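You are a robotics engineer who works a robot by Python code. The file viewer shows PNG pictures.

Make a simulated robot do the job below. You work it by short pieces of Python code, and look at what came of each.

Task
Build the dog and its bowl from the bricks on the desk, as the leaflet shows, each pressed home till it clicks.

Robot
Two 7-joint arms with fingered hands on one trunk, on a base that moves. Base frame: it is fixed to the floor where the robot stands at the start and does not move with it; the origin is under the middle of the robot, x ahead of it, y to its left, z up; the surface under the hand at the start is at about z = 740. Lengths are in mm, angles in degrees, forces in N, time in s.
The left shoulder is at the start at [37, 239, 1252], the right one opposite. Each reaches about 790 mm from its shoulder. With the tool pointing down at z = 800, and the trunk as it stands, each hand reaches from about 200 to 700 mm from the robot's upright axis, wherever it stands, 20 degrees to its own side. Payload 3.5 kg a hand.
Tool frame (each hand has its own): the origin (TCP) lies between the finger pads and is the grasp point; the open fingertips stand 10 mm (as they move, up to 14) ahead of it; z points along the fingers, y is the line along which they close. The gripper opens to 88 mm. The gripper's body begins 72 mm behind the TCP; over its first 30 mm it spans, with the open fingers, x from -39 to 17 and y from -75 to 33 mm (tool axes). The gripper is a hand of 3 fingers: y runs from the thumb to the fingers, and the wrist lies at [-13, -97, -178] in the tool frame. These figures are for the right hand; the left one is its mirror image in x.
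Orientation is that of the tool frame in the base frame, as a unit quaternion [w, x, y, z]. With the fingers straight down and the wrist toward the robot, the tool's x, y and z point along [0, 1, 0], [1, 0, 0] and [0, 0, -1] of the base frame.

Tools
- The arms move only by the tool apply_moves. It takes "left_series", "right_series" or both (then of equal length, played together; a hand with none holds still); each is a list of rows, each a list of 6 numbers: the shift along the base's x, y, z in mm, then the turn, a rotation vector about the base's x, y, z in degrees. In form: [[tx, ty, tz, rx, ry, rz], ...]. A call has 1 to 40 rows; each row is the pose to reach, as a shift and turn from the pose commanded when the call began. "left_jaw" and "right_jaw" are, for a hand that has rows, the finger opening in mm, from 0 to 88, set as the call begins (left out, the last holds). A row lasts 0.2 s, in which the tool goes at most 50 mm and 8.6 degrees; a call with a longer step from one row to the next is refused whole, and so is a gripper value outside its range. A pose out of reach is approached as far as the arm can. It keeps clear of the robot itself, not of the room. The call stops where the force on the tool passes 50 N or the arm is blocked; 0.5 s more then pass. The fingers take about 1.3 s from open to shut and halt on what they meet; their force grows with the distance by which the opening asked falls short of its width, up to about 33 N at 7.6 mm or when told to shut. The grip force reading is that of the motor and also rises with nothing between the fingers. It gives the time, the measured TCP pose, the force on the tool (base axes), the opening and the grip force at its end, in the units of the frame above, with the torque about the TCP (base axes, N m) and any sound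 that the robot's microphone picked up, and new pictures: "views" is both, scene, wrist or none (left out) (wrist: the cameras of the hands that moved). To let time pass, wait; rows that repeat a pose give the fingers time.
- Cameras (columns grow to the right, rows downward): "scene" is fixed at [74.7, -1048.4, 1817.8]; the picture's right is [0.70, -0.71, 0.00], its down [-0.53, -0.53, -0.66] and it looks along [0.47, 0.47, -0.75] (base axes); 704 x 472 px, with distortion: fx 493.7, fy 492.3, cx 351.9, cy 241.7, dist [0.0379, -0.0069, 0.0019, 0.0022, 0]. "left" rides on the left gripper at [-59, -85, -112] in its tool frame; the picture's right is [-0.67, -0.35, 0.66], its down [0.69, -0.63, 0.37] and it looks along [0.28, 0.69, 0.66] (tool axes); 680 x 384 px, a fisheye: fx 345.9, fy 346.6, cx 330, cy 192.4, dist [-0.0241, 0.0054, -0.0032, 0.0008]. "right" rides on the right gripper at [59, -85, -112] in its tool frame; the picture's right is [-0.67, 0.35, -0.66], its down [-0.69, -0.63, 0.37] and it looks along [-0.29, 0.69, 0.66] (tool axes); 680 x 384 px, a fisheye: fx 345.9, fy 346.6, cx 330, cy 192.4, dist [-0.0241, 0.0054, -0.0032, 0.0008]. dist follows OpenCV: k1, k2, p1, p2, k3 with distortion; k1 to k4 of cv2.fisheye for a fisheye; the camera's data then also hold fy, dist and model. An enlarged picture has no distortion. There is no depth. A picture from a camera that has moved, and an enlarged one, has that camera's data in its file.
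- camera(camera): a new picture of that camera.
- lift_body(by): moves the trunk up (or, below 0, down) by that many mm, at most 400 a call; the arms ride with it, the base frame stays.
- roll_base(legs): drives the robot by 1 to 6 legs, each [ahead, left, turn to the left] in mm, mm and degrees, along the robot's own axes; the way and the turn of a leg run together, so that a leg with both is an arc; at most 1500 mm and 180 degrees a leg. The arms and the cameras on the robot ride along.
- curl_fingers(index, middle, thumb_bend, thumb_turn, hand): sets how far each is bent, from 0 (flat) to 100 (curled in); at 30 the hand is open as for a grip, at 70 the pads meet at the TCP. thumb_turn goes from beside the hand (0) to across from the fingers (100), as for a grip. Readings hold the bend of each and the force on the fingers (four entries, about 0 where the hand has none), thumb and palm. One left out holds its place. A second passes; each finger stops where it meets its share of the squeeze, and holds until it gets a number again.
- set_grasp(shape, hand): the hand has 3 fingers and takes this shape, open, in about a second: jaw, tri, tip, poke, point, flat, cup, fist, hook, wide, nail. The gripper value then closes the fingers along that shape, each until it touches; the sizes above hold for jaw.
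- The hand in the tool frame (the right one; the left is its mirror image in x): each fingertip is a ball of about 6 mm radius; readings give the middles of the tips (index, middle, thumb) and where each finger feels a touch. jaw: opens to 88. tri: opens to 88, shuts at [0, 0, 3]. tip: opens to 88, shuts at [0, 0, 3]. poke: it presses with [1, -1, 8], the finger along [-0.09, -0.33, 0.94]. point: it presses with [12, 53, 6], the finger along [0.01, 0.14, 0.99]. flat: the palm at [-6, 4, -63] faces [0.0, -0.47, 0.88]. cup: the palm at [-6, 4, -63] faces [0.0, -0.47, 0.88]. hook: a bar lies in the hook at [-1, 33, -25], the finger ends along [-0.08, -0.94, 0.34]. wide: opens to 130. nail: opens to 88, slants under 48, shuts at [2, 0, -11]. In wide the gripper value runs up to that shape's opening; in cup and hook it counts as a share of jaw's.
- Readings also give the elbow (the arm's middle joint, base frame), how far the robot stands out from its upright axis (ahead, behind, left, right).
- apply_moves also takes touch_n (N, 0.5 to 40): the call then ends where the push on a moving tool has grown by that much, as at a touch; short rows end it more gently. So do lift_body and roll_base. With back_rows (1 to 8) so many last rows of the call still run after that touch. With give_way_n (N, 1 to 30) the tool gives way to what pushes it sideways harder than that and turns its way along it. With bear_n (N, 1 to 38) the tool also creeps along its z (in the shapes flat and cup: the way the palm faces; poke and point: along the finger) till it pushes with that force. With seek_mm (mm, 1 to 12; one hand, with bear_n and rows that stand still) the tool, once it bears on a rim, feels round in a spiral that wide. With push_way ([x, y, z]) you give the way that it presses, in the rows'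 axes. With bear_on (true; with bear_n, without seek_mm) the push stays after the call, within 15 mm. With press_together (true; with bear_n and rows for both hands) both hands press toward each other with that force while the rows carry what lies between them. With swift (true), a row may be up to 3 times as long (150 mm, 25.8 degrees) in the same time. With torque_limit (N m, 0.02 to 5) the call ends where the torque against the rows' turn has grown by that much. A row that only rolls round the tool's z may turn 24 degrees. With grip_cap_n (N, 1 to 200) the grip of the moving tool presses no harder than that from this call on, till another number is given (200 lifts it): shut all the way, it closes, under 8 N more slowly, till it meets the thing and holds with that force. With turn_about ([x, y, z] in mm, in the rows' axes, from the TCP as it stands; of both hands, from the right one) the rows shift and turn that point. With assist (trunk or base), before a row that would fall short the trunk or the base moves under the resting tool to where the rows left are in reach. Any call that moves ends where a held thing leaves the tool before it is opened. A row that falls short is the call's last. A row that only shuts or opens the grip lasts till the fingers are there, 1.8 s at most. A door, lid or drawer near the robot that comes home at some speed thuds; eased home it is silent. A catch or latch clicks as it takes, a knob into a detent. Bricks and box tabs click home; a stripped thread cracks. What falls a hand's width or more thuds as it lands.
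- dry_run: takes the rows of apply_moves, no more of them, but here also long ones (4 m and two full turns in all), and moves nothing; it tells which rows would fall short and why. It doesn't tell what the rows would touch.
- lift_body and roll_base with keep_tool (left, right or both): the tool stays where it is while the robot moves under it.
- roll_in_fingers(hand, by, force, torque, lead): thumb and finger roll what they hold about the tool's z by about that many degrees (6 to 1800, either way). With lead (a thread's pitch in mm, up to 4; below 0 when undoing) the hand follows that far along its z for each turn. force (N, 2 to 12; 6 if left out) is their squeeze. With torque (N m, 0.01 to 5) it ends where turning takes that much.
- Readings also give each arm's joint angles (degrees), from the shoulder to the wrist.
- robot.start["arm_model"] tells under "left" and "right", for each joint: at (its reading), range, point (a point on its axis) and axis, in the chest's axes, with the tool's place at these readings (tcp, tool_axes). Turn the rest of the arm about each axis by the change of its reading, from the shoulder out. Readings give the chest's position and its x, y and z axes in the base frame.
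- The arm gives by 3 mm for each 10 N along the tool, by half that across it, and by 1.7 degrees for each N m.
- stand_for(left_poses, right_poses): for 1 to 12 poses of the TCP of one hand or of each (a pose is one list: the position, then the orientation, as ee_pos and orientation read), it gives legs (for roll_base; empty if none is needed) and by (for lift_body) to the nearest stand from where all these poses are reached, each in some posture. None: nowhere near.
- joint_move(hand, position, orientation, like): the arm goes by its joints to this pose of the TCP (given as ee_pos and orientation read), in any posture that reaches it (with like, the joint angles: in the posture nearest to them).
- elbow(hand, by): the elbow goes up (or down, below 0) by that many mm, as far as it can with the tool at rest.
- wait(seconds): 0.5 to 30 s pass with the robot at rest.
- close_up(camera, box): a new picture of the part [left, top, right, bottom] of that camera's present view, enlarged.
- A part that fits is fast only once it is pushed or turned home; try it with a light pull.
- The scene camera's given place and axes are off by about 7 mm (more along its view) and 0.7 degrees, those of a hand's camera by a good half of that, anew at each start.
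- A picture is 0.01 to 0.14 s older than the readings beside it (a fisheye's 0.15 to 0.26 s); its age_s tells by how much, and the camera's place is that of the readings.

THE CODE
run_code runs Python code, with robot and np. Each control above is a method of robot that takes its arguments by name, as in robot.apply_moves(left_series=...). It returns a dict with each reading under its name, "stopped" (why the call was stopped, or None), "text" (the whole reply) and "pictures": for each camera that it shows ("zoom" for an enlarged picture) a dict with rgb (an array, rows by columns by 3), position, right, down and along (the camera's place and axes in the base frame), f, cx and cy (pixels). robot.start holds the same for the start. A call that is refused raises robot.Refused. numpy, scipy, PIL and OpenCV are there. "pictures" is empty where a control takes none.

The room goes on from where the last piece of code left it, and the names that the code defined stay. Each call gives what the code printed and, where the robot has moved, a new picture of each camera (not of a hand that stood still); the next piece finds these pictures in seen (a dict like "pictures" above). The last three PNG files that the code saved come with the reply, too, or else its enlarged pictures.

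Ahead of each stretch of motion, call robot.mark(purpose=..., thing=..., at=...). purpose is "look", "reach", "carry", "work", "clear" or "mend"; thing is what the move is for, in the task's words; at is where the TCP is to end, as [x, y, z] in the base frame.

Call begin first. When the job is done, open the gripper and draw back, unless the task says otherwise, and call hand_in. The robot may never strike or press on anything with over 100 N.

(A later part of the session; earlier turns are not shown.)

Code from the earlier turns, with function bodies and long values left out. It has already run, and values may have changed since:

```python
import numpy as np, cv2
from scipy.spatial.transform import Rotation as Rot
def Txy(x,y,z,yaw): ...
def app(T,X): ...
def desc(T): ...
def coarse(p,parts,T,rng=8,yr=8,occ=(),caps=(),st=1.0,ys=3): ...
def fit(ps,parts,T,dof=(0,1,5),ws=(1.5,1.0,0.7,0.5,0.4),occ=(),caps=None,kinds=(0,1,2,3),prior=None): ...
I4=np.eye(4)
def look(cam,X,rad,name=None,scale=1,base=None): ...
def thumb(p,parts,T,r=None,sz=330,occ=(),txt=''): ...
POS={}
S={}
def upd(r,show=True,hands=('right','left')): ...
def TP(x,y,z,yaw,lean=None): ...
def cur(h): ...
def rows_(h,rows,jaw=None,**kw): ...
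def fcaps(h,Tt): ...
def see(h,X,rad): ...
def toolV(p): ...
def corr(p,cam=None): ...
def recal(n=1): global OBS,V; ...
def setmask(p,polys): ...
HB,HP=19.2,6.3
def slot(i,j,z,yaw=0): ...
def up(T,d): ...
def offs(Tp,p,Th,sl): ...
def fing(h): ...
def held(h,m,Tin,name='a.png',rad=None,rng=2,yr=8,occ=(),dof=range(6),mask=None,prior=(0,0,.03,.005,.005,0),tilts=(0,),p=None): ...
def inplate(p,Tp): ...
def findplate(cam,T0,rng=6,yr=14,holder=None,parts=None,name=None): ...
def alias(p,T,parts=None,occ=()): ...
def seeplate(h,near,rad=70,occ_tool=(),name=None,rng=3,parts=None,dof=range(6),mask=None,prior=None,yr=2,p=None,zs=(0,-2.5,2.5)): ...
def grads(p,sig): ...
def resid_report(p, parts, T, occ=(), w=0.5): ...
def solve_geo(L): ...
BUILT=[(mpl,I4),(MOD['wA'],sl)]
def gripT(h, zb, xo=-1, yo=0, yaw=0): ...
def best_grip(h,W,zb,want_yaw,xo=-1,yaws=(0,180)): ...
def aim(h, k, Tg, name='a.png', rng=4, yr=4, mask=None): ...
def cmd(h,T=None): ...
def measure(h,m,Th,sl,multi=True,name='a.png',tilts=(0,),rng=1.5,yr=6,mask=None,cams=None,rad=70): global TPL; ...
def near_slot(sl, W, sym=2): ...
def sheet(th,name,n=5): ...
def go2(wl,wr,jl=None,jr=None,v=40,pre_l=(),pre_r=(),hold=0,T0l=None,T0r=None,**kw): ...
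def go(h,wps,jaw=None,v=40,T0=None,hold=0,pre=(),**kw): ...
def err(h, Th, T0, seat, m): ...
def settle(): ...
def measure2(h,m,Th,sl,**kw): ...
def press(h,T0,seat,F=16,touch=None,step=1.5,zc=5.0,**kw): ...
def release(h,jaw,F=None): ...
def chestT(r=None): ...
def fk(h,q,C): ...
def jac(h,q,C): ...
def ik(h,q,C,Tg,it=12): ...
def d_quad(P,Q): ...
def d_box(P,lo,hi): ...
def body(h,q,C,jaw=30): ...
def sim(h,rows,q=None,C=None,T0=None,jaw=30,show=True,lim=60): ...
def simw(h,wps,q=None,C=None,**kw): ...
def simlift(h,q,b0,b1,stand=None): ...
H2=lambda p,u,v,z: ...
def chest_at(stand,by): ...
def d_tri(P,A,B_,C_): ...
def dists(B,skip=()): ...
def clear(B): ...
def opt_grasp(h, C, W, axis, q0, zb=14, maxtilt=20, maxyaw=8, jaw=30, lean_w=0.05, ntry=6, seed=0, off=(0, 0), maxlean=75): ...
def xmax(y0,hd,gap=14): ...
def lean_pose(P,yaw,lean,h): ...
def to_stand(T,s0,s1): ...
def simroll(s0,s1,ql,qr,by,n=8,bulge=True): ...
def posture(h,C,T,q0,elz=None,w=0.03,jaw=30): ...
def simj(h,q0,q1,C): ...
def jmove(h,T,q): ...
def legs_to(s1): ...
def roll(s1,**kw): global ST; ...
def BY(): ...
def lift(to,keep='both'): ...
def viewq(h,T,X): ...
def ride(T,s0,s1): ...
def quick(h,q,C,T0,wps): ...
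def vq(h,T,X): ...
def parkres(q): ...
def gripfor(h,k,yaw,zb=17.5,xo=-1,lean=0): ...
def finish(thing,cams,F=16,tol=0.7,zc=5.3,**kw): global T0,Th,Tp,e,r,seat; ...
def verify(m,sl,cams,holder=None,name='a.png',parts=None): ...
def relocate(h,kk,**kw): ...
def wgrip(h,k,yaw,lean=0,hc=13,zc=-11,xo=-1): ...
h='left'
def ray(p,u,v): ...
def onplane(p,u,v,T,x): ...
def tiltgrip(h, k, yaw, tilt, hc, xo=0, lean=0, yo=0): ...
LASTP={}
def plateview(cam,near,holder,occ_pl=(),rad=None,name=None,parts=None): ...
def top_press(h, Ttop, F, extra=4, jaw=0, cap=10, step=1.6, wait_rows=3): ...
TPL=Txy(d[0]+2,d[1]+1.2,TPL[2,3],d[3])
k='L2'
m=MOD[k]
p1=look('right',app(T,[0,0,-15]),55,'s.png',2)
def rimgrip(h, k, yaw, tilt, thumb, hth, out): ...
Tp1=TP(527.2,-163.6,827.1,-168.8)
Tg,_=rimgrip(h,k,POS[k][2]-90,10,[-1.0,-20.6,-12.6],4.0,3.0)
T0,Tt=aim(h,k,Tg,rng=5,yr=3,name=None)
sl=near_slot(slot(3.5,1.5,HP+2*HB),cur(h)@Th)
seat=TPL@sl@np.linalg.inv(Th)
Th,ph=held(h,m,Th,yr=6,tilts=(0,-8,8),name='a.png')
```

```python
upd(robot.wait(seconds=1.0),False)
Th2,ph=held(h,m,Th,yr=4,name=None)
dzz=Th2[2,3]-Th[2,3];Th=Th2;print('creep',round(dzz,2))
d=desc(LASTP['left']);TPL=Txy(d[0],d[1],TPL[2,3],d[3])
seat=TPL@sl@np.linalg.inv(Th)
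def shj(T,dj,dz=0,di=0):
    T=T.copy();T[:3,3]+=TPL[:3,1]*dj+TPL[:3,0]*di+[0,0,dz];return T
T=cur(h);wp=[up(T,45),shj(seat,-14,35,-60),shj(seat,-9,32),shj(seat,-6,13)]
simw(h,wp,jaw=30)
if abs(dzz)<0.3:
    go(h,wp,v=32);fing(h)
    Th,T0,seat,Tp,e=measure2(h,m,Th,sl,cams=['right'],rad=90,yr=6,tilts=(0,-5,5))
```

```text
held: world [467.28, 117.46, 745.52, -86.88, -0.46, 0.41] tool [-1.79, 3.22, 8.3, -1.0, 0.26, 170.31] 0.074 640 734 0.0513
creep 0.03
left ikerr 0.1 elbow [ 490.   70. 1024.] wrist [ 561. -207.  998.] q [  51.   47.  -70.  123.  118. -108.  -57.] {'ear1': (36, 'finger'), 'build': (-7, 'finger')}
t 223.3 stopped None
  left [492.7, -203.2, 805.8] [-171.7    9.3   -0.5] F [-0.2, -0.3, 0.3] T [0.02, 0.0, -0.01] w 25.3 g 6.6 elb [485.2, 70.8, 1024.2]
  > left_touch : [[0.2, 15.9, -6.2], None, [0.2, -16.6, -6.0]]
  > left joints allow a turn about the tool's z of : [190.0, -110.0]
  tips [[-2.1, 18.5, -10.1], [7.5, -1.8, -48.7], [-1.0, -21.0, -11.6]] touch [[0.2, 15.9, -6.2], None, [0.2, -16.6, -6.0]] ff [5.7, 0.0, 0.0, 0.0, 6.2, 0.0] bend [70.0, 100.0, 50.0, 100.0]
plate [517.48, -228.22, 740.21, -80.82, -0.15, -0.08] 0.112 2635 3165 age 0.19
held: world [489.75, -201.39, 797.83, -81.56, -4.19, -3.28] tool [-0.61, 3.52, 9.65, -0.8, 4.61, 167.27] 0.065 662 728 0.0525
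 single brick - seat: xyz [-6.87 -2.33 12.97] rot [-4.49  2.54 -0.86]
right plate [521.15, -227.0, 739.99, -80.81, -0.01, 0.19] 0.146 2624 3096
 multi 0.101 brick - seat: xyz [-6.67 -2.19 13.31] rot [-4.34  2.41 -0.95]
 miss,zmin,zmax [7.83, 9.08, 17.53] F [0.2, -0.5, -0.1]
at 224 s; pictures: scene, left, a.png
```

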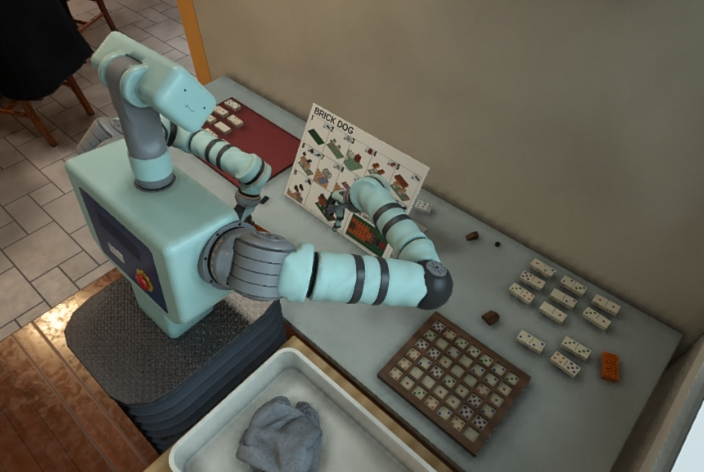

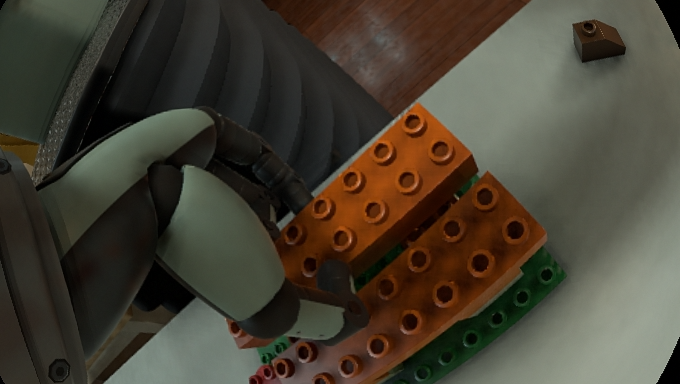

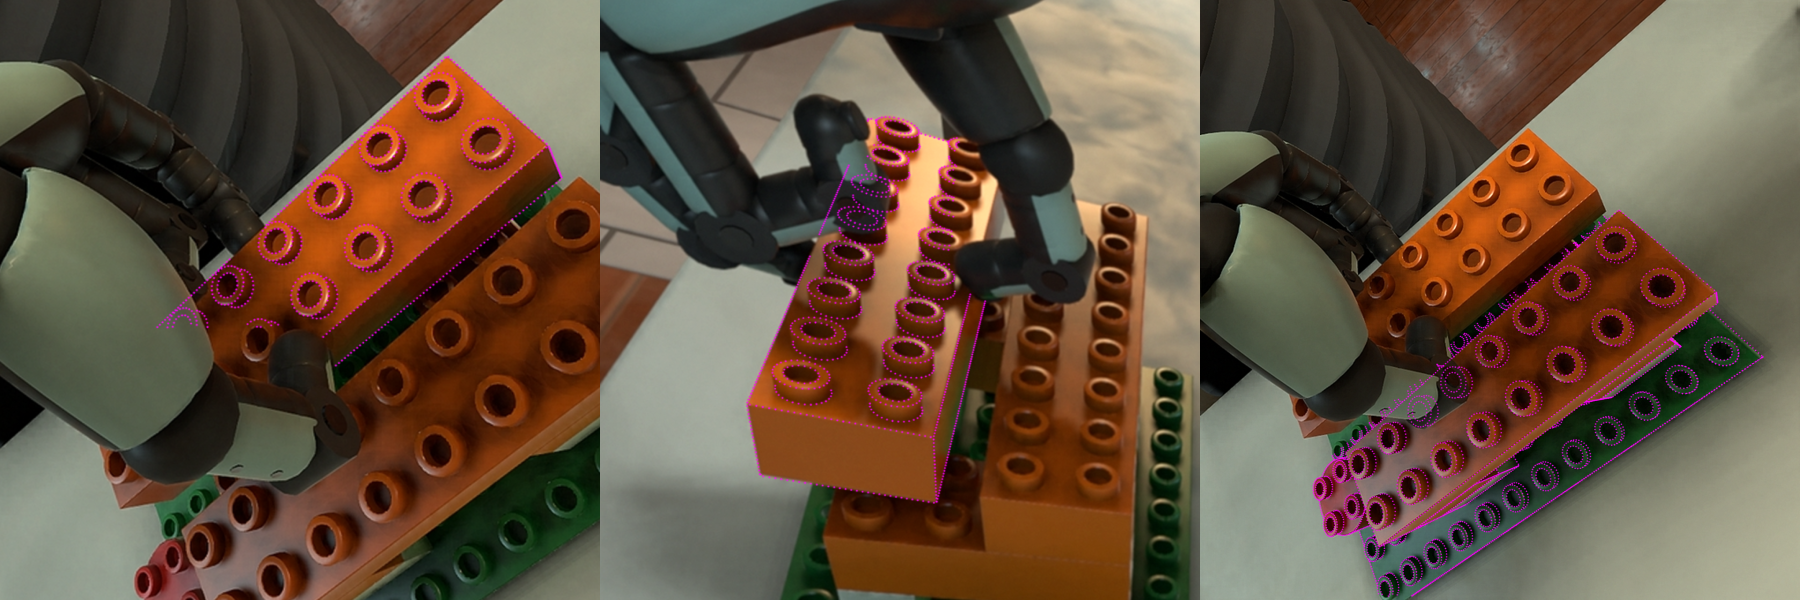

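```python
go(h,[shj(seat,-3.5,10),shj(seat,-1.0,6.6)],T0=T0,v=7)
Th,T0,seat,Tp,e=measure2(h,m,Th,sl,cams=['right'],rad=90,yr=4,tilts=(0,-4,4));fing(h)
```

```text
t 225.0 stopped None
  left [499.6, -200.5, 798.9] [-171.2   12.6   -4.3] F [0.4, 0.2, -0.1] T [0.03, 0.0, 0.0] w 25.5 g 7.0 elb [496.1, 61.8, 1022.9]
  > left_touch : [[1.6, 14.8, -5.5], None, [1.0, -17.2, -4.9]]
  > left joints allow a turn about the tool's z of : [180.0, -160.0]
plate [517.17, -227.91, 739.62, -80.82, -0.24, -0.16] 0.1 2279 2600 age 0.207
held: world [495.59, -199.21, 790.11, -80.54, -0.84, 0.11] tool [-0.58, 3.34, 9.71, -0.74, 4.89, 167.56] 0.058 590 661 0.0525
 single brick - seat: xyz [-0.78 -0.54  5.89] rot [-0.54 -0.37  0.28]
right plate [521.29, -227.09, 739.77, -80.76, -0.03, 0.1] 0.145 2372 2719
 multi 0.084 brick - seat: xyz [-0.68 -0.45  6.19] rot [-0.52 -0.44  0.19]
 miss,zmin,zmax [0.99, 5.57, 6.8] F [0.7, 0.1, 0.3]
  tips [[-2.1, 18.5, -10.1], [7.5, -1.8, -48.7], [-1.0, -21.0, -11.6]] touch [[0.6, 15.5, -6.2], None, [0.3, -17.1, -4.7]] ff [5.7, 0.0, 0.0, 0.1, 6.1, 0.1] bend [70.0, 100.0, 50.0, 100.0]
at 226 s; pictures: scene, left, a.png
```

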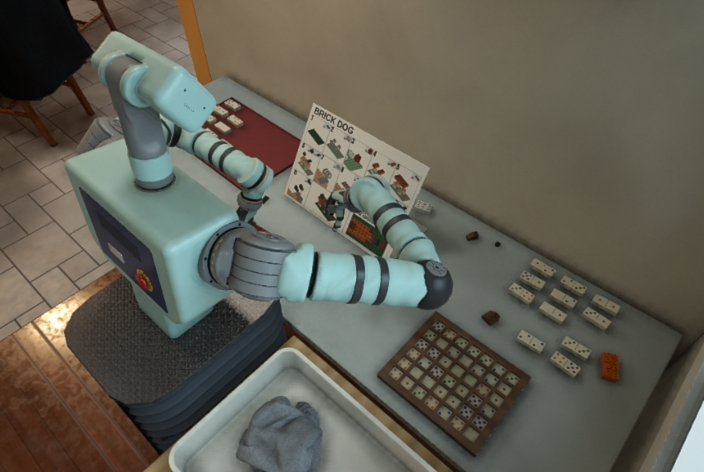

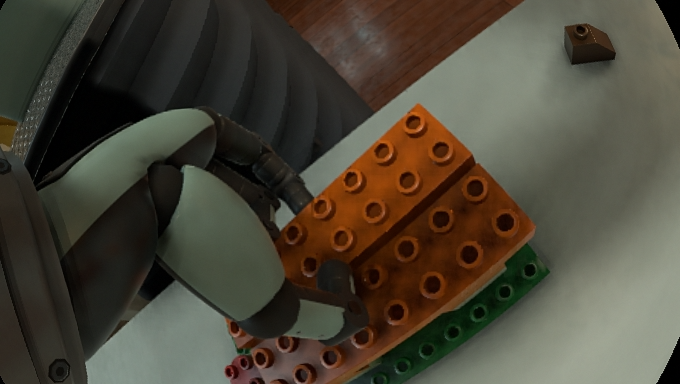

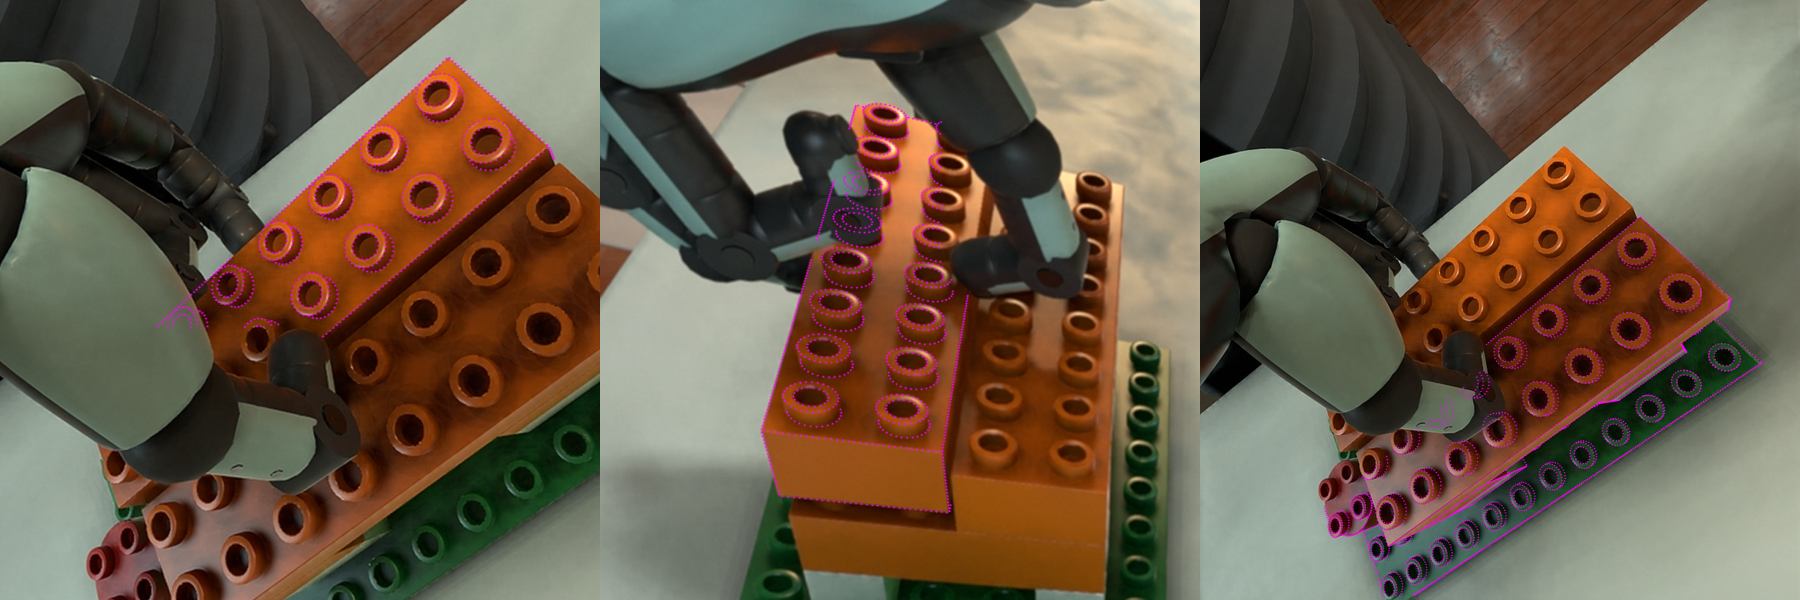

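```python
d=seat[:3,3]-T0[:3,3];rv=Rot.from_matrix(seat[:3,:3]@T0[:3,:3].T).as_rotvec(degrees=True)
rows=[[d[0]*0.85,d[1],z,*rv] for z in(-0.6,-1.3,-2.1,-2.9,-3.7,-4.5)]
r=rows_(h,rows,touch_n=4)
Th,T0,seat,Tp,e=measure2(h,m,Th,sl,cams=['right'],rad=90,yr=4);fing(h)
```

```text
t 227.2 stopped stopped in row 6 (left hand): the force on the tool changed by as much as was asked; the commanded pose now lies on the row's line, as far along as the tool got
  left [497.8, -200.3, 796.6] [-171.8   12.2   -5. ] F [0.5, -0.6, 1.1] T [-0.02, -0.05, 0.0] w 25.6 g 7.0 elb [496.5, 58.4, 1022.2]
  > left_touch : [[1.1, 14.9, -6.3], None, [1.3, -17.1, -5.0]]
  > left joints allow a turn about the tool's z of : [180.0, -170.0]
  > stopped in row 6 (left hand) : the force on the tool changed by as much as was asked; the commanded pose now lies on the row's line, as far along as the tool got
plate [517.25, -228.1, 739.67, -80.96, -0.14, -0.12] 0.097 2260 2573 age 0.211
held: world [495.01, -197.92, 788.3, -80.79, -0.17, 0.01] tool [-0.66, 3.29, 9.56, -1.08, 5.07, 167.7] 0.058 590 656 0.0526
 single brick - seat: xyz [-1.49  0.97  3.97] rot [-0.01 -0.13  0.17]
right plate [521.53, -227.74, 739.79, -80.74, -0.04, 0.11] 0.144 2323 2711
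 multi 0.08 brick - seat: xyz [-1.39  1.05  4.21] rot [ 0.05 -0.18  0.09]
 miss,zmin,zmax [1.81, 4.16, 4.26] F [0.5, -0.9, 1.2]
  tips [[-1.6, 18.2, -10.0], [7.5, -1.8, -48.7], [-1.8, -21.1, -11.2]] touch [[0.8, 14.5, -6.0], None, [0.3, -16.7, -4.1]] ff [6.1, 0.1, 0.0, 0.0, 7.5, 0.1] bend [70.0, 100.0, 50.0, 100.0]
at 228 s; pictures: scene, a.png
```

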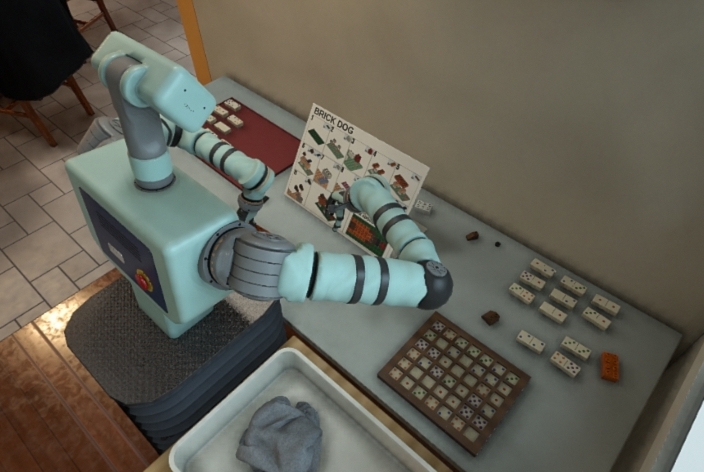

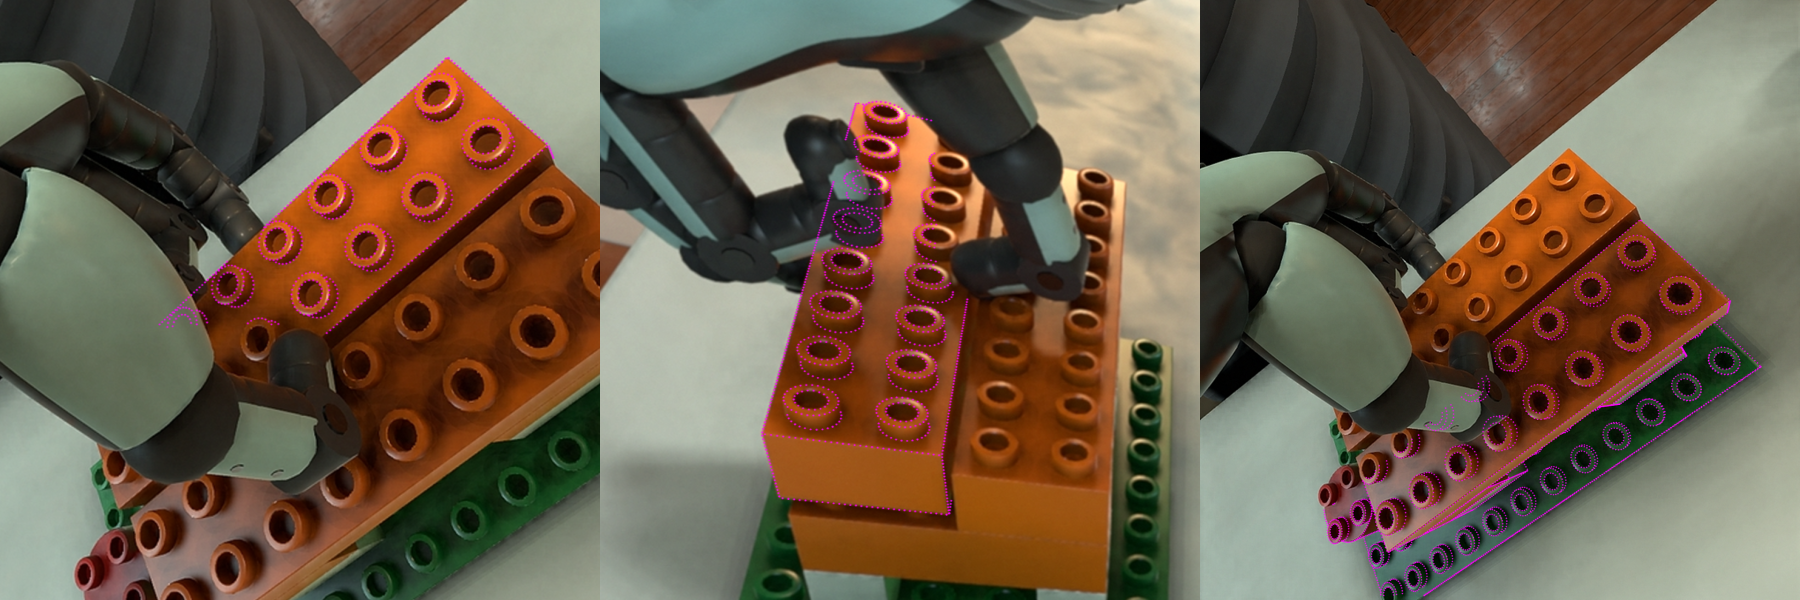

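```python
d=seat[:3,3]-T0[:3,3]
r=rows_(h,[[d[0]*0.5,d[1]*0.5,0.7],[d[0],d[1],0.6],[d[0],d[1],0.2]])
Th,T0,seat,Tp,e=measure2(h,m,Th,sl,cams=['right'],rad=90,yr=4)
```

```text
t 228.3 stopped None
  left [500.3, -200.9, 797.4] [-171.6   12.2   -5.1] F [0.9, -0.5, -0.4] T [-0.03, 0.0, 0.0] w 25.6 g 6.7 elb [494.9, 57.4, 1021.0]
  > left_touch : [[1.0, 15.3, -6.1], None, [1.1, -17.3, -5.2]]
  > left joints allow a turn about the tool's z of : [180.0, -180.0]
plate [518.07, -229.96, 739.58, -81.12, -0.15, -0.21] 0.1 2240 2558 age 0.208
held: world [496.63, -199.49, 788.27, -80.71, -0.24, -0.26] tool [-0.67, 3.32, 9.62, -1.16, 5.1, 167.54] 0.062 590 657 0.0521
 single brick - seat: xyz [-0.83  1.18  4.02] rot [-0.09  0.04  0.41]
right plate [522.73, -228.89, 739.82, -80.86, -0.04, 0.06] 0.149 2357 2696
 multi 0.085 brick - seat: xyz [-0.73  1.27  4.23] rot [ 0.04 -0.06  0.27]
 miss,zmin,zmax [1.62, 4.19, 4.27] F [-0.3, 0.8, 0.1]
at 229 s; pictures: scene, a.png
```

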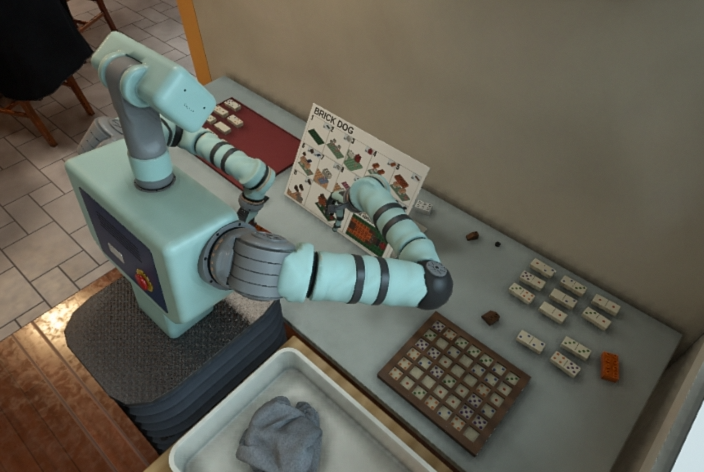

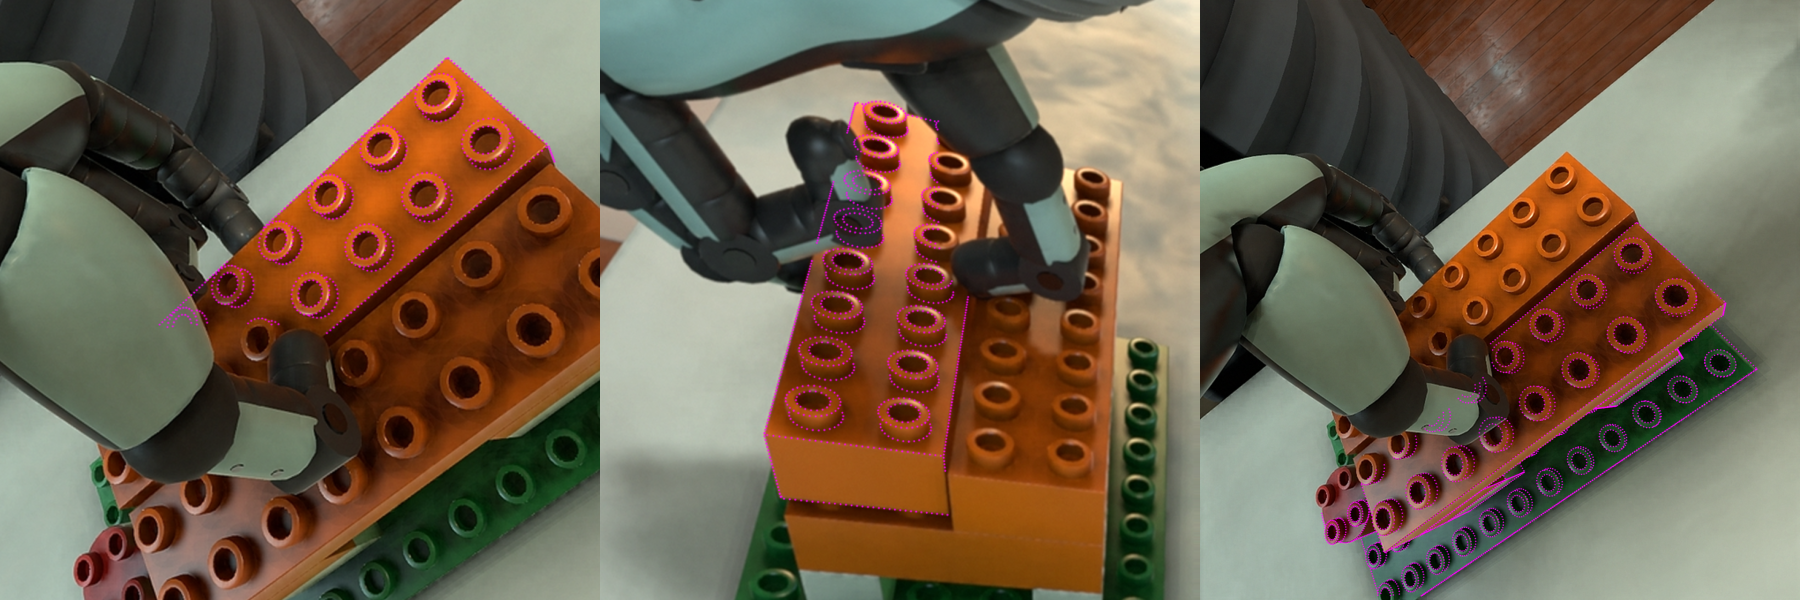

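```python
robot.mark(purpose='mend',thing='second orange 2x8 brick: realign over its studs',at=[float(v) for v in up(seat,6)[:3,3]])
d=seat[:3,3]-T0[:3,3]-TPL[:3,1]*0.15;rv=Rot.from_matrix(seat[:3,:3]@T0[:3,:3].T).as_rotvec(degrees=True)
r=rows_(h,[[0,0,1.9],[d[0]*0.5,d[1]*0.5,2.1,*rv],[d[0],d[1],2.0,*rv]])
Th,T0,seat,Tp,e=measure2(h,m,Th,sl,cams=['right'],rad=90,yr=4)
```

```text
t 229.7 stopped None
  left [500.8, -203.3, 800.0] [-171.8   12.2   -5. ] F [-1.0, -0.4, -0.4] T [0.03, 0.0, -0.01] w 25.2 g 6.9 elb [501.5, 57.7, 1025.7]
  > left_touch : [[0.5, 15.0, -6.1], None, [0.5, -17.1, -4.9]]
  > left joints allow a turn about the tool's z of : [180.0, -170.0]
plate [518.67, -230.26, 740.29, -81.11, -0.11, -0.22] 0.092 2265 2594 age 0.208
held: world [497.72, -201.54, 791.37, -80.87, -0.51, -0.28] tool [-0.53, 3.32, 9.68, -1.07, 5.44, 167.54] 0.058 594 655 0.0524
 single brick - seat: xyz [-0.35 -0.53  6.39] rot [-0.4  -0.    0.24]
right plate [522.8, -228.99, 739.89, -80.88, -0.05, 0.07] 0.153 2342 2718
 multi 0.082 brick - seat: xyz [-0.27 -0.45  6.61] rot [-0.32 -0.06  0.14]
 miss,zmin,zmax [0.63, 6.29, 6.93] F [-0.2, 1.1, 0.2]
at 230 s; pictures: scene, a.png
```

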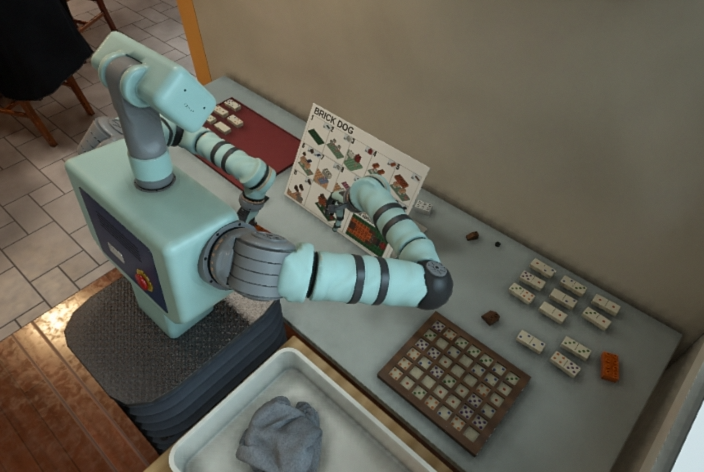

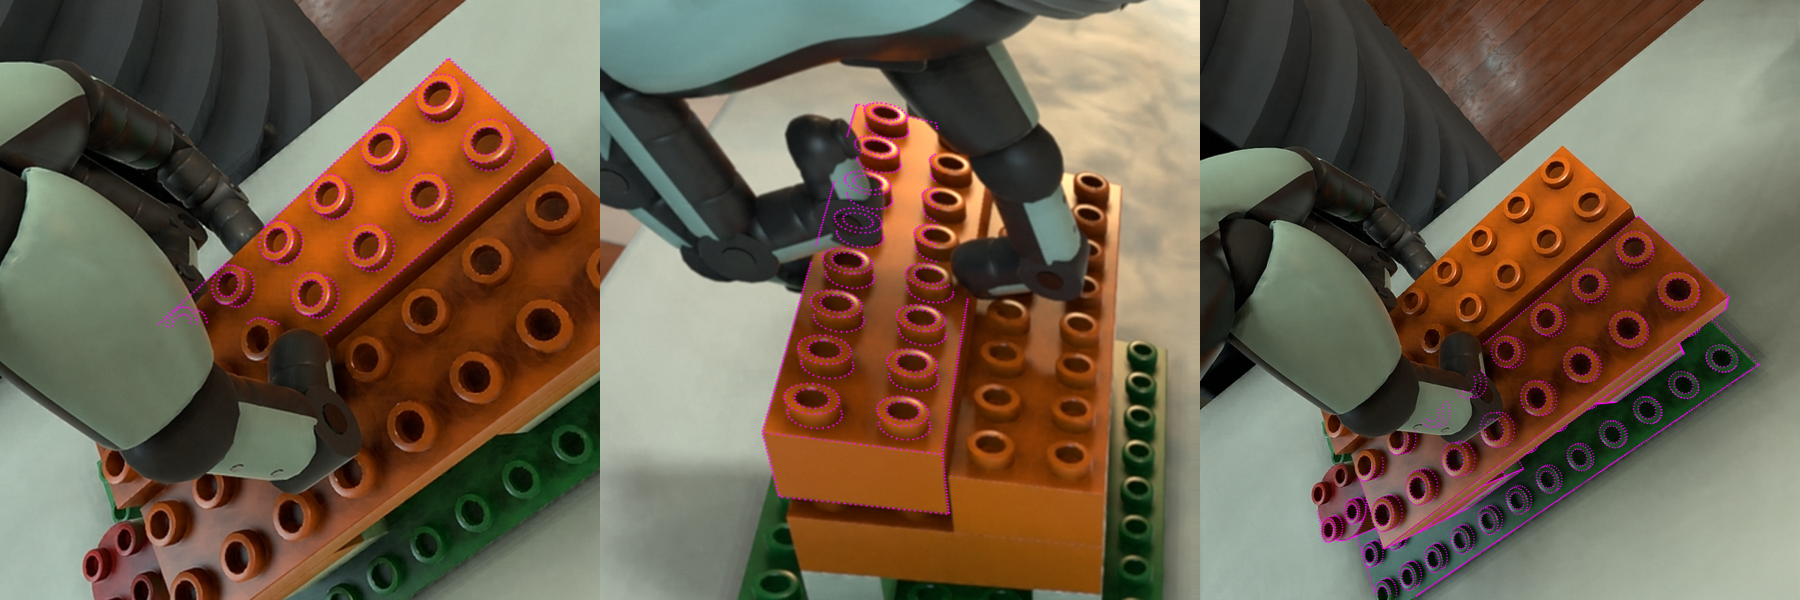

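```python
r=rows_(h,[[0,0.1,-0.4],[0,0.1,-0.4],[0,0.1,-0.4]],jaw=34)
settle()
Bp=verify(m,up(sl,3),['left','right'],'left')
```

```text
t 231.9 stopped None
  left [500.0, -203.1, 799.4] [-171.8   12.2   -5. ] F [0.2, 0.0, 1.0] T [0.0, 0.01, 0.02] w 34.0 g 0.1 elb [503.4, 58.9, 1025.2]
  > left_mean force : [0.1, -0.23, 0.0]
  > right_mean force : [-0.07, 0.14, 0.44]
  > left joints allow a turn about the tool's z of : [180.0, -170.0]
left plate [519.7, -230.6, 739.7, -80.92, -0.21, -0.04] 0.076 1758 2068
right plate [522.77, -229.27, 739.81, -80.85, -0.05, 0.1] 0.142 2233 2601
verify: xyz [-1.26  0.34  0.74] rot [ 0.29  0.36 -0.21] corner z [1.06 1.22 0.26 0.43] 0.112 780 1568
at 232 s; pictures: scene, left, a.png
```

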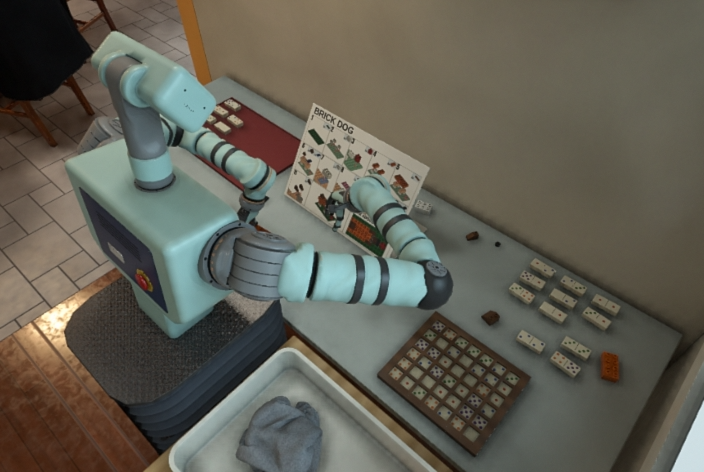

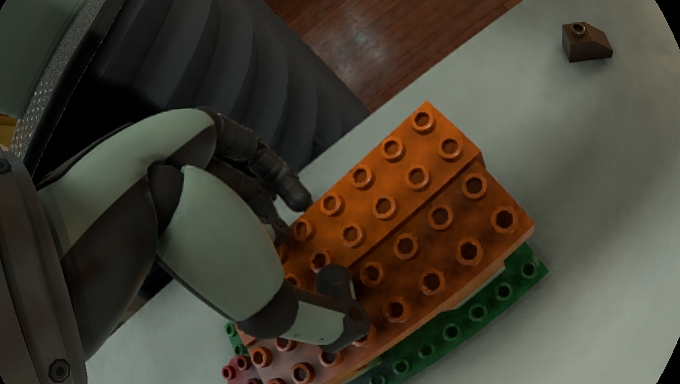

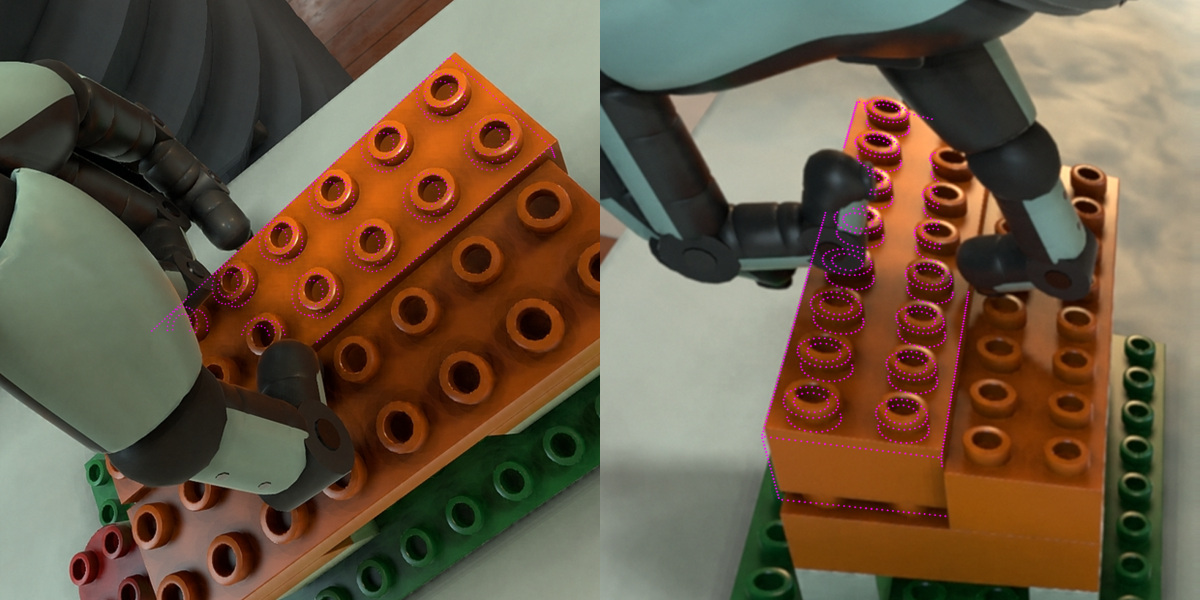

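```python
def where(m,sl,cams,holder=None,z0=4.05,rng=4,name='a.png',parts=None,yr=3):
    parts=parts or [b for b in BUILT if b[1] is not sl]
    near=(TPL@sl)[:3,3];vs=[];Ts=[]
    for cam in cams:
        q,Tq=plateview(cam,near,holder,[(m,up(sl,z0))],110 if cam=='scene' else 80,parts=parts);vs.append(inplate(q,Tq));Ts.append((q,Tq))
    Bp=coarse(vs[0],[(m,I4)],up(sl,z0),rng=rng,yr=yr,ys=1,st=0.5,occ=parts,caps=vs[0].get('caps',()))
    Bp,inf=fit(vs,m,Bp,dof=range(6),ws=(1.2,1,.8,.6,.5,.4),occ=parts,prior=(.1,.1,.1,.1,.1,.1))
    D=np.linalg.inv(sl)@Bp;C=np.array([[x*m.a,y*m.b,0] for x in(-1,1) for y in(-1,1)])
    print('where: plate-frame offset',(Bp[:3,3]-sl[:3,3]).round(2),'rot',Rot.from_matrix(Bp[:3,:3]@sl[:3,:3].T).as_rotvec(degrees=True).round(2),'corner z',app(D,C)[:,2].round(2),inf['med'],inf['used'],inf['n'])
    if name: sheet([thumb(v,m,Bp,sz=600,occ=parts) for v in vs],name,len(vs))
    return Bp,Ts
Bp,Ts=where(m,sl,['left','right'],'left')
```

```text
left plate [519.67, -230.62, 739.72, -80.93, -0.24, -0.04] 0.086 2042 2360
right plate [522.75, -229.27, 739.82, -80.86, -0.04, 0.06] 0.167 2562 2976
where: plate-frame offset [-2.92  0.38  4.09] rot [ 0.25 -0.07 -0.12] corner z [3.94 4.08 4.11 4.25] 0.087 1347 1573
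at 232 s; pictures: a.png
```

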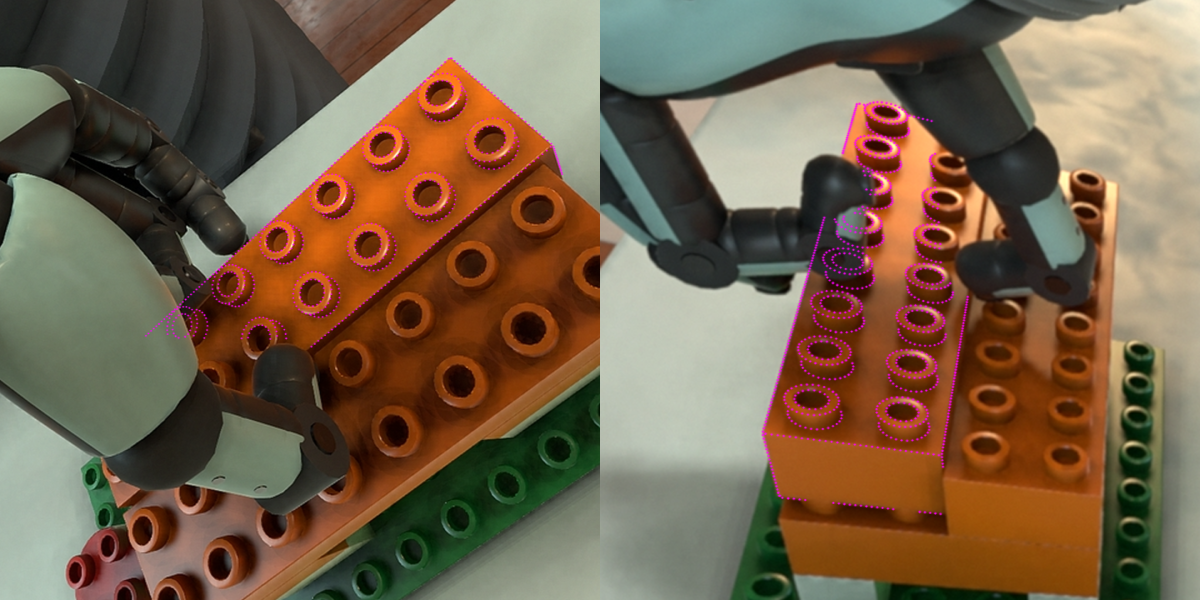

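```python
Tpl=Ts[0][1];dzt=cur(h)[:3,3]-Ts[0][0]['tool'][:3,3]
def plpose(Tpl,pi,pj,pz,yaw_rel):
    P=app(Tpl,[pi,pj,pz]);return TP(*P,desc(Tpl)[3]+yaw_rel)
Tpush=plpose(Tpl,-98.66-14.3,-13,63+2.7,-90);Tpush[:3,3]+=dzt
TPL=Txy(*desc(Tpl)[:2],TPL[2,3],desc(Tpl)[3])
print(desc(Tpush),desc(cur(h)))
robot.mark(purpose='mend',thing='second orange 2x8 brick: slide it 3 mm onto its studs',at=[float(v) for v in Tpush[:3,3]])
T=cur(h);Tm=shj(Tpush,0,32,25)
go(h,[up(T,28),Tm],v=25)
upd(robot.set_grasp(shape='jaw',hand=h),hands=(h,))
go(h,[shj(Tpush,0,30,-3),shj(Tpush,0,0,-4)],jaw=0,grip_cap_n=8,v=12,pre=[[0,0,0],[0,0,0]]);settle();fing(h)
Bp,Ts=where(m,sl,['left','right'],'left')
Tq,tl=Ts[0][1],Ts[0][0]['tool']
print('tips in plate',app(np.linalg.inv(Tq)@tl,np.array(S[h+'_fingertips'])).round(1))
```

```text
[489.05, -120.93, 804.54, -80.93, 0.0, 180.0] [500.1, -203.1, 799.4, -80.74, 4.89, -167.71]
t 233.8 stopped None
  left [494.1, -144.9, 836.0] [-1.714e+02 -2.000e-01  1.000e-01] F [-0.3, 1.2, -0.7] T [-0.02, 0.02, 0.0] w 34.0 g 0.1 elb [470.1, 112.1, 1064.2]
  > left joints allow a turn about the tool's z of : [120.0, -110.0]
t 234.7 stopped None
  left [494.1, -144.7, 835.9] [-171.4   -0.2   -0. ] F [-0.3, -0.1, 0.8] T [-0.03, 0.02, -0.03] w 79.7 g 0.0 elb [470.1, 112.1, 1064.2]
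t 241.7 stopped None
  left [489.7, -116.3, 805.3] [-1.708e+02 -2.000e-01 -1.000e-01] F [-0.7, 0.3, -0.5] T [-0.02, 0.0, -0.02] w 0.2 g 1.6 elb [441.2, 125.1, 1053.1]
  > left joints allow a turn about the tool's z of : [130.0, -130.0]
  tips [[-4.6, 2.9, 3.8], [8.7, 1.9, 3.3], [0.1, -4.4, 2.8]] touch [[0.4, 15.1, -6.2], None, [1.1, -16.9, -5.0]] ff [0.1, 0.0, 0.0, 0.1, 0.0, 0.0] bend [68.0, 71.0, 70.0, 100.0]
left plate [519.58, -230.52, 740.05, -80.91, -0.06, -0.08] 0.091 1790 1937
right plate [522.79, -229.12, 739.88, -80.91, 0.04, 0.13] 0.151 2904 3158
where: plate-frame offset [-2.94  0.45  4.1 ] rot [ 0.33 -0.04 -0.12] corner z [3.96 4.14 4.05 4.23] 0.108 1171 1225
tips in plate [[-122.3  -17.1   62.8]
 [-109.   -16.    63.2]
 [-117.7   -9.7   63.7]]
at 244 s; pictures: scene, left, a.png
```

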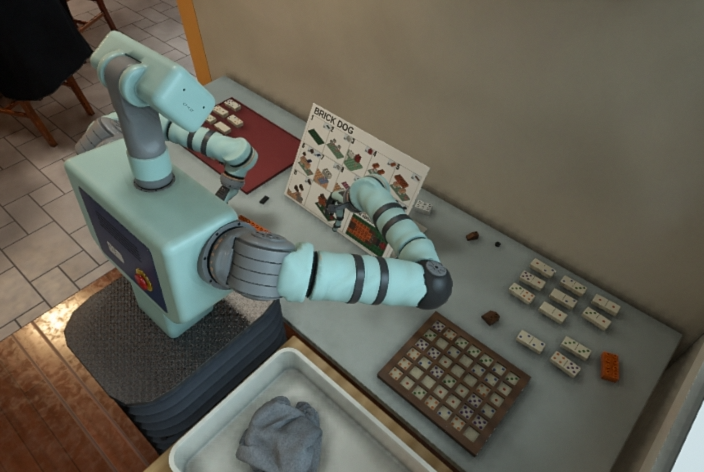

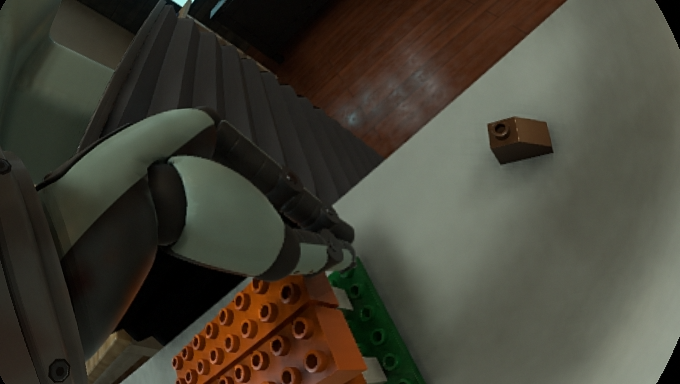

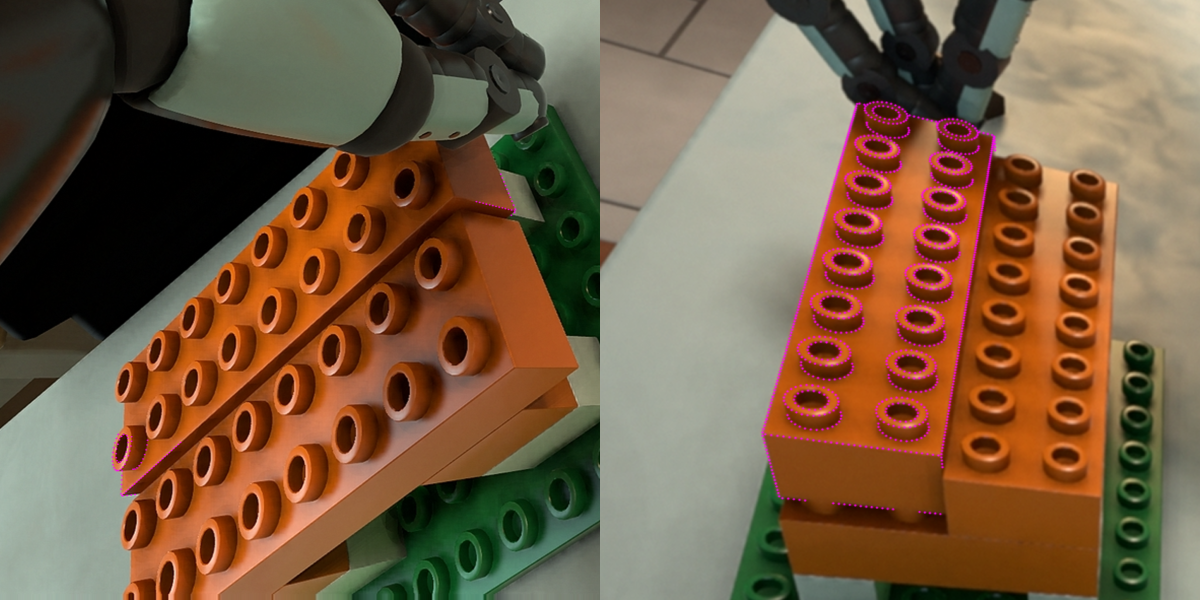

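```python
ui=TPL[:3,0]
r=rows_(h,[list(ui*s) for s in(2,3.6,4.8,5.6,6.1)]);settle()
Bp,Ts=where(m,sl,['left','right'],'left')
```

```text
t 247.4 stopped None
  left [490.1, -122.3, 805.7] [-170.8   -0.3   -0. ] F [0.2, 0.5, -0.2] T [0.03, 0.0, -0.03] w 0.2 g 8.1 elb [445.5, 122.1, 1050.6]
  > left_touch : [None, [15.3, 14.5, -1.4], None]
  > left joints allow a turn about the tool's z of : [130.0, -130.0]
left plate [520.11, -231.06, 739.66, -80.97, -0.09, 0.0] 0.091 1792 1946
right plate [523.11, -229.64, 739.83, -80.94, 0.04, 0.16] 0.15 2902 3142
where: plate-frame offset [-0.03  0.12  3.71] rot [0.24 0.09 0.03] corner z [3.74 3.87 3.55 3.68] 0.103 1154 1206
at 250 s; pictures: scene, left, a.png
```

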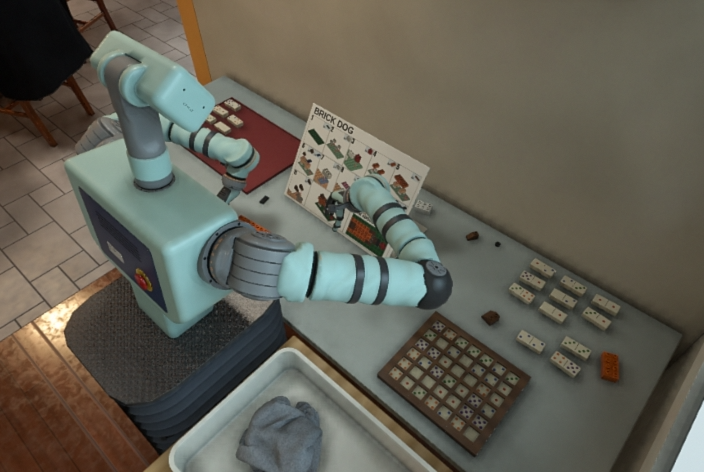

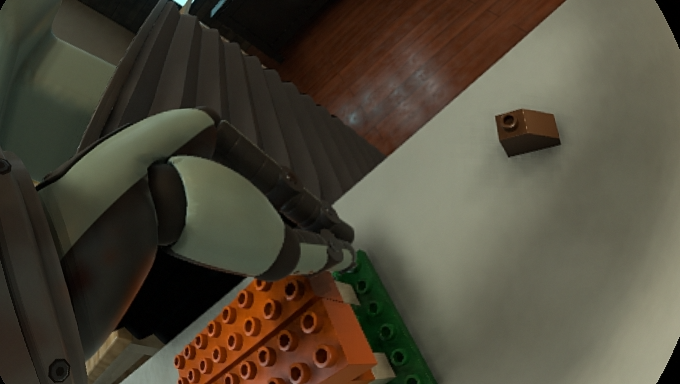

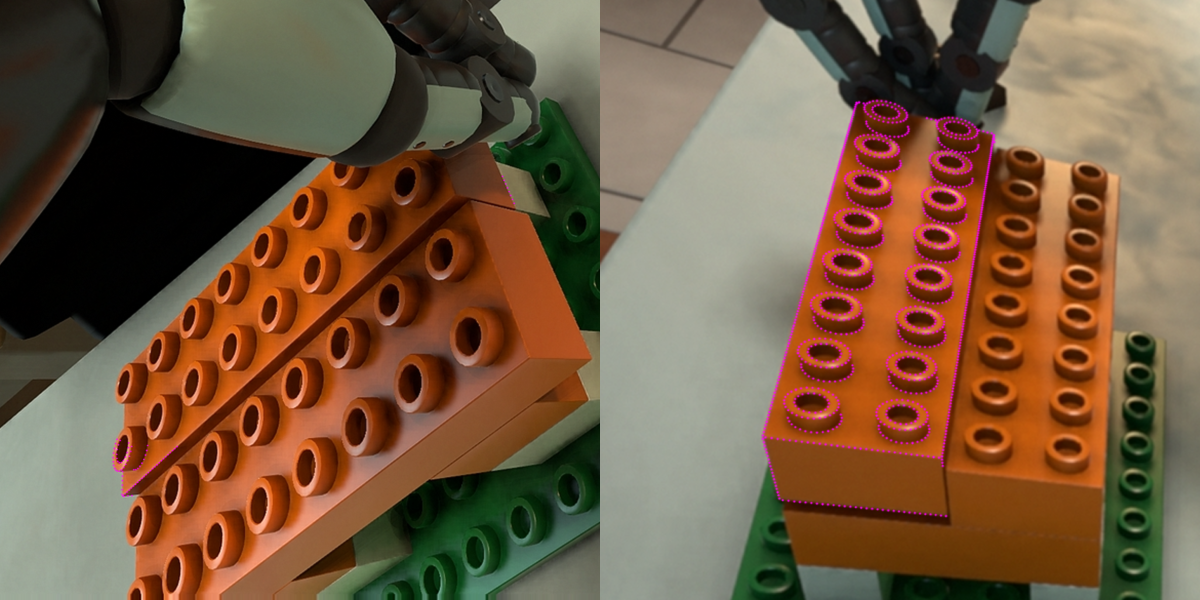

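```python
Tpl=Ts[0][1];dzt=cur(h)[:3,3]-Ts[0][0]['tool'][:3,3]
Ttop=plpose(Tpl,(3.9-5.5)*16,-16,HP+3*HB+3.7+4.05+10.9,-90);Ttop[:3,3]+=dzt
robot.mark(purpose='work',thing='press home from above: second orange 2x8 brick',at=[float(v) for v in up(Ttop,-6)[:3,3]])
T=cur(h)
go(h,[shj(T,0,4,-4),shj(T,0,28,-3),up(Ttop,9),up(Ttop,4)],v=22,grip_cap_n=10)
r=top_press(h,Ttop,30,extra=7,jaw=None,wait_rows=1)
settle();verify(m,sl,['left','right'],'left');
```

```text
t 252.0 stopped None
  left [502.3, -210.0, 825.6] [-170.8    0.3    0. ] F [-0.4, -0.8, 0.2] T [-0.02, -0.01, -0.04] w 0.2 g 9.8 elb [504.4, 65.1, 1040.4]
  > left joints allow a turn about the tool's z of : [160.0, -110.0]
t 255.3 stopped stopped in row 14 (left hand): the force on the tool changed by as much as was asked; the commanded pose now lies on the row's line, as far along as the tool got
  left [503.0, -206.8, 817.3] [-1.707e+02  3.000e-01 -1.000e-01] F [0.4, 0.9, 1.6] T [-0.03, -0.02, -0.01] w 0.2 g 10.3 elb [500.1, 66.0, 1035.9]
  > left joints allow a turn about the tool's z of : [160.0, -120.0]
  > stopped in row 14 (left hand) : the force on the tool changed by as much as was asked; the commanded pose now lies on the row's line, as far along as the tool got
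left plate [519.57, -230.13, 740.01, -81.0, -0.05, -0.03] 0.082 2320 2512
right plate [523.09, -229.8, 739.95, -80.84, -0.02, 0.08] 0.138 2490 2709
verify: xyz [-0.04  0.02  0.29] rot [-1.18  0.11 -0.05] corner z [ 0.73  0.09  0.5  -0.15] 0.075 1026 1175
at 258 s; pictures: scene, left, a.png
```

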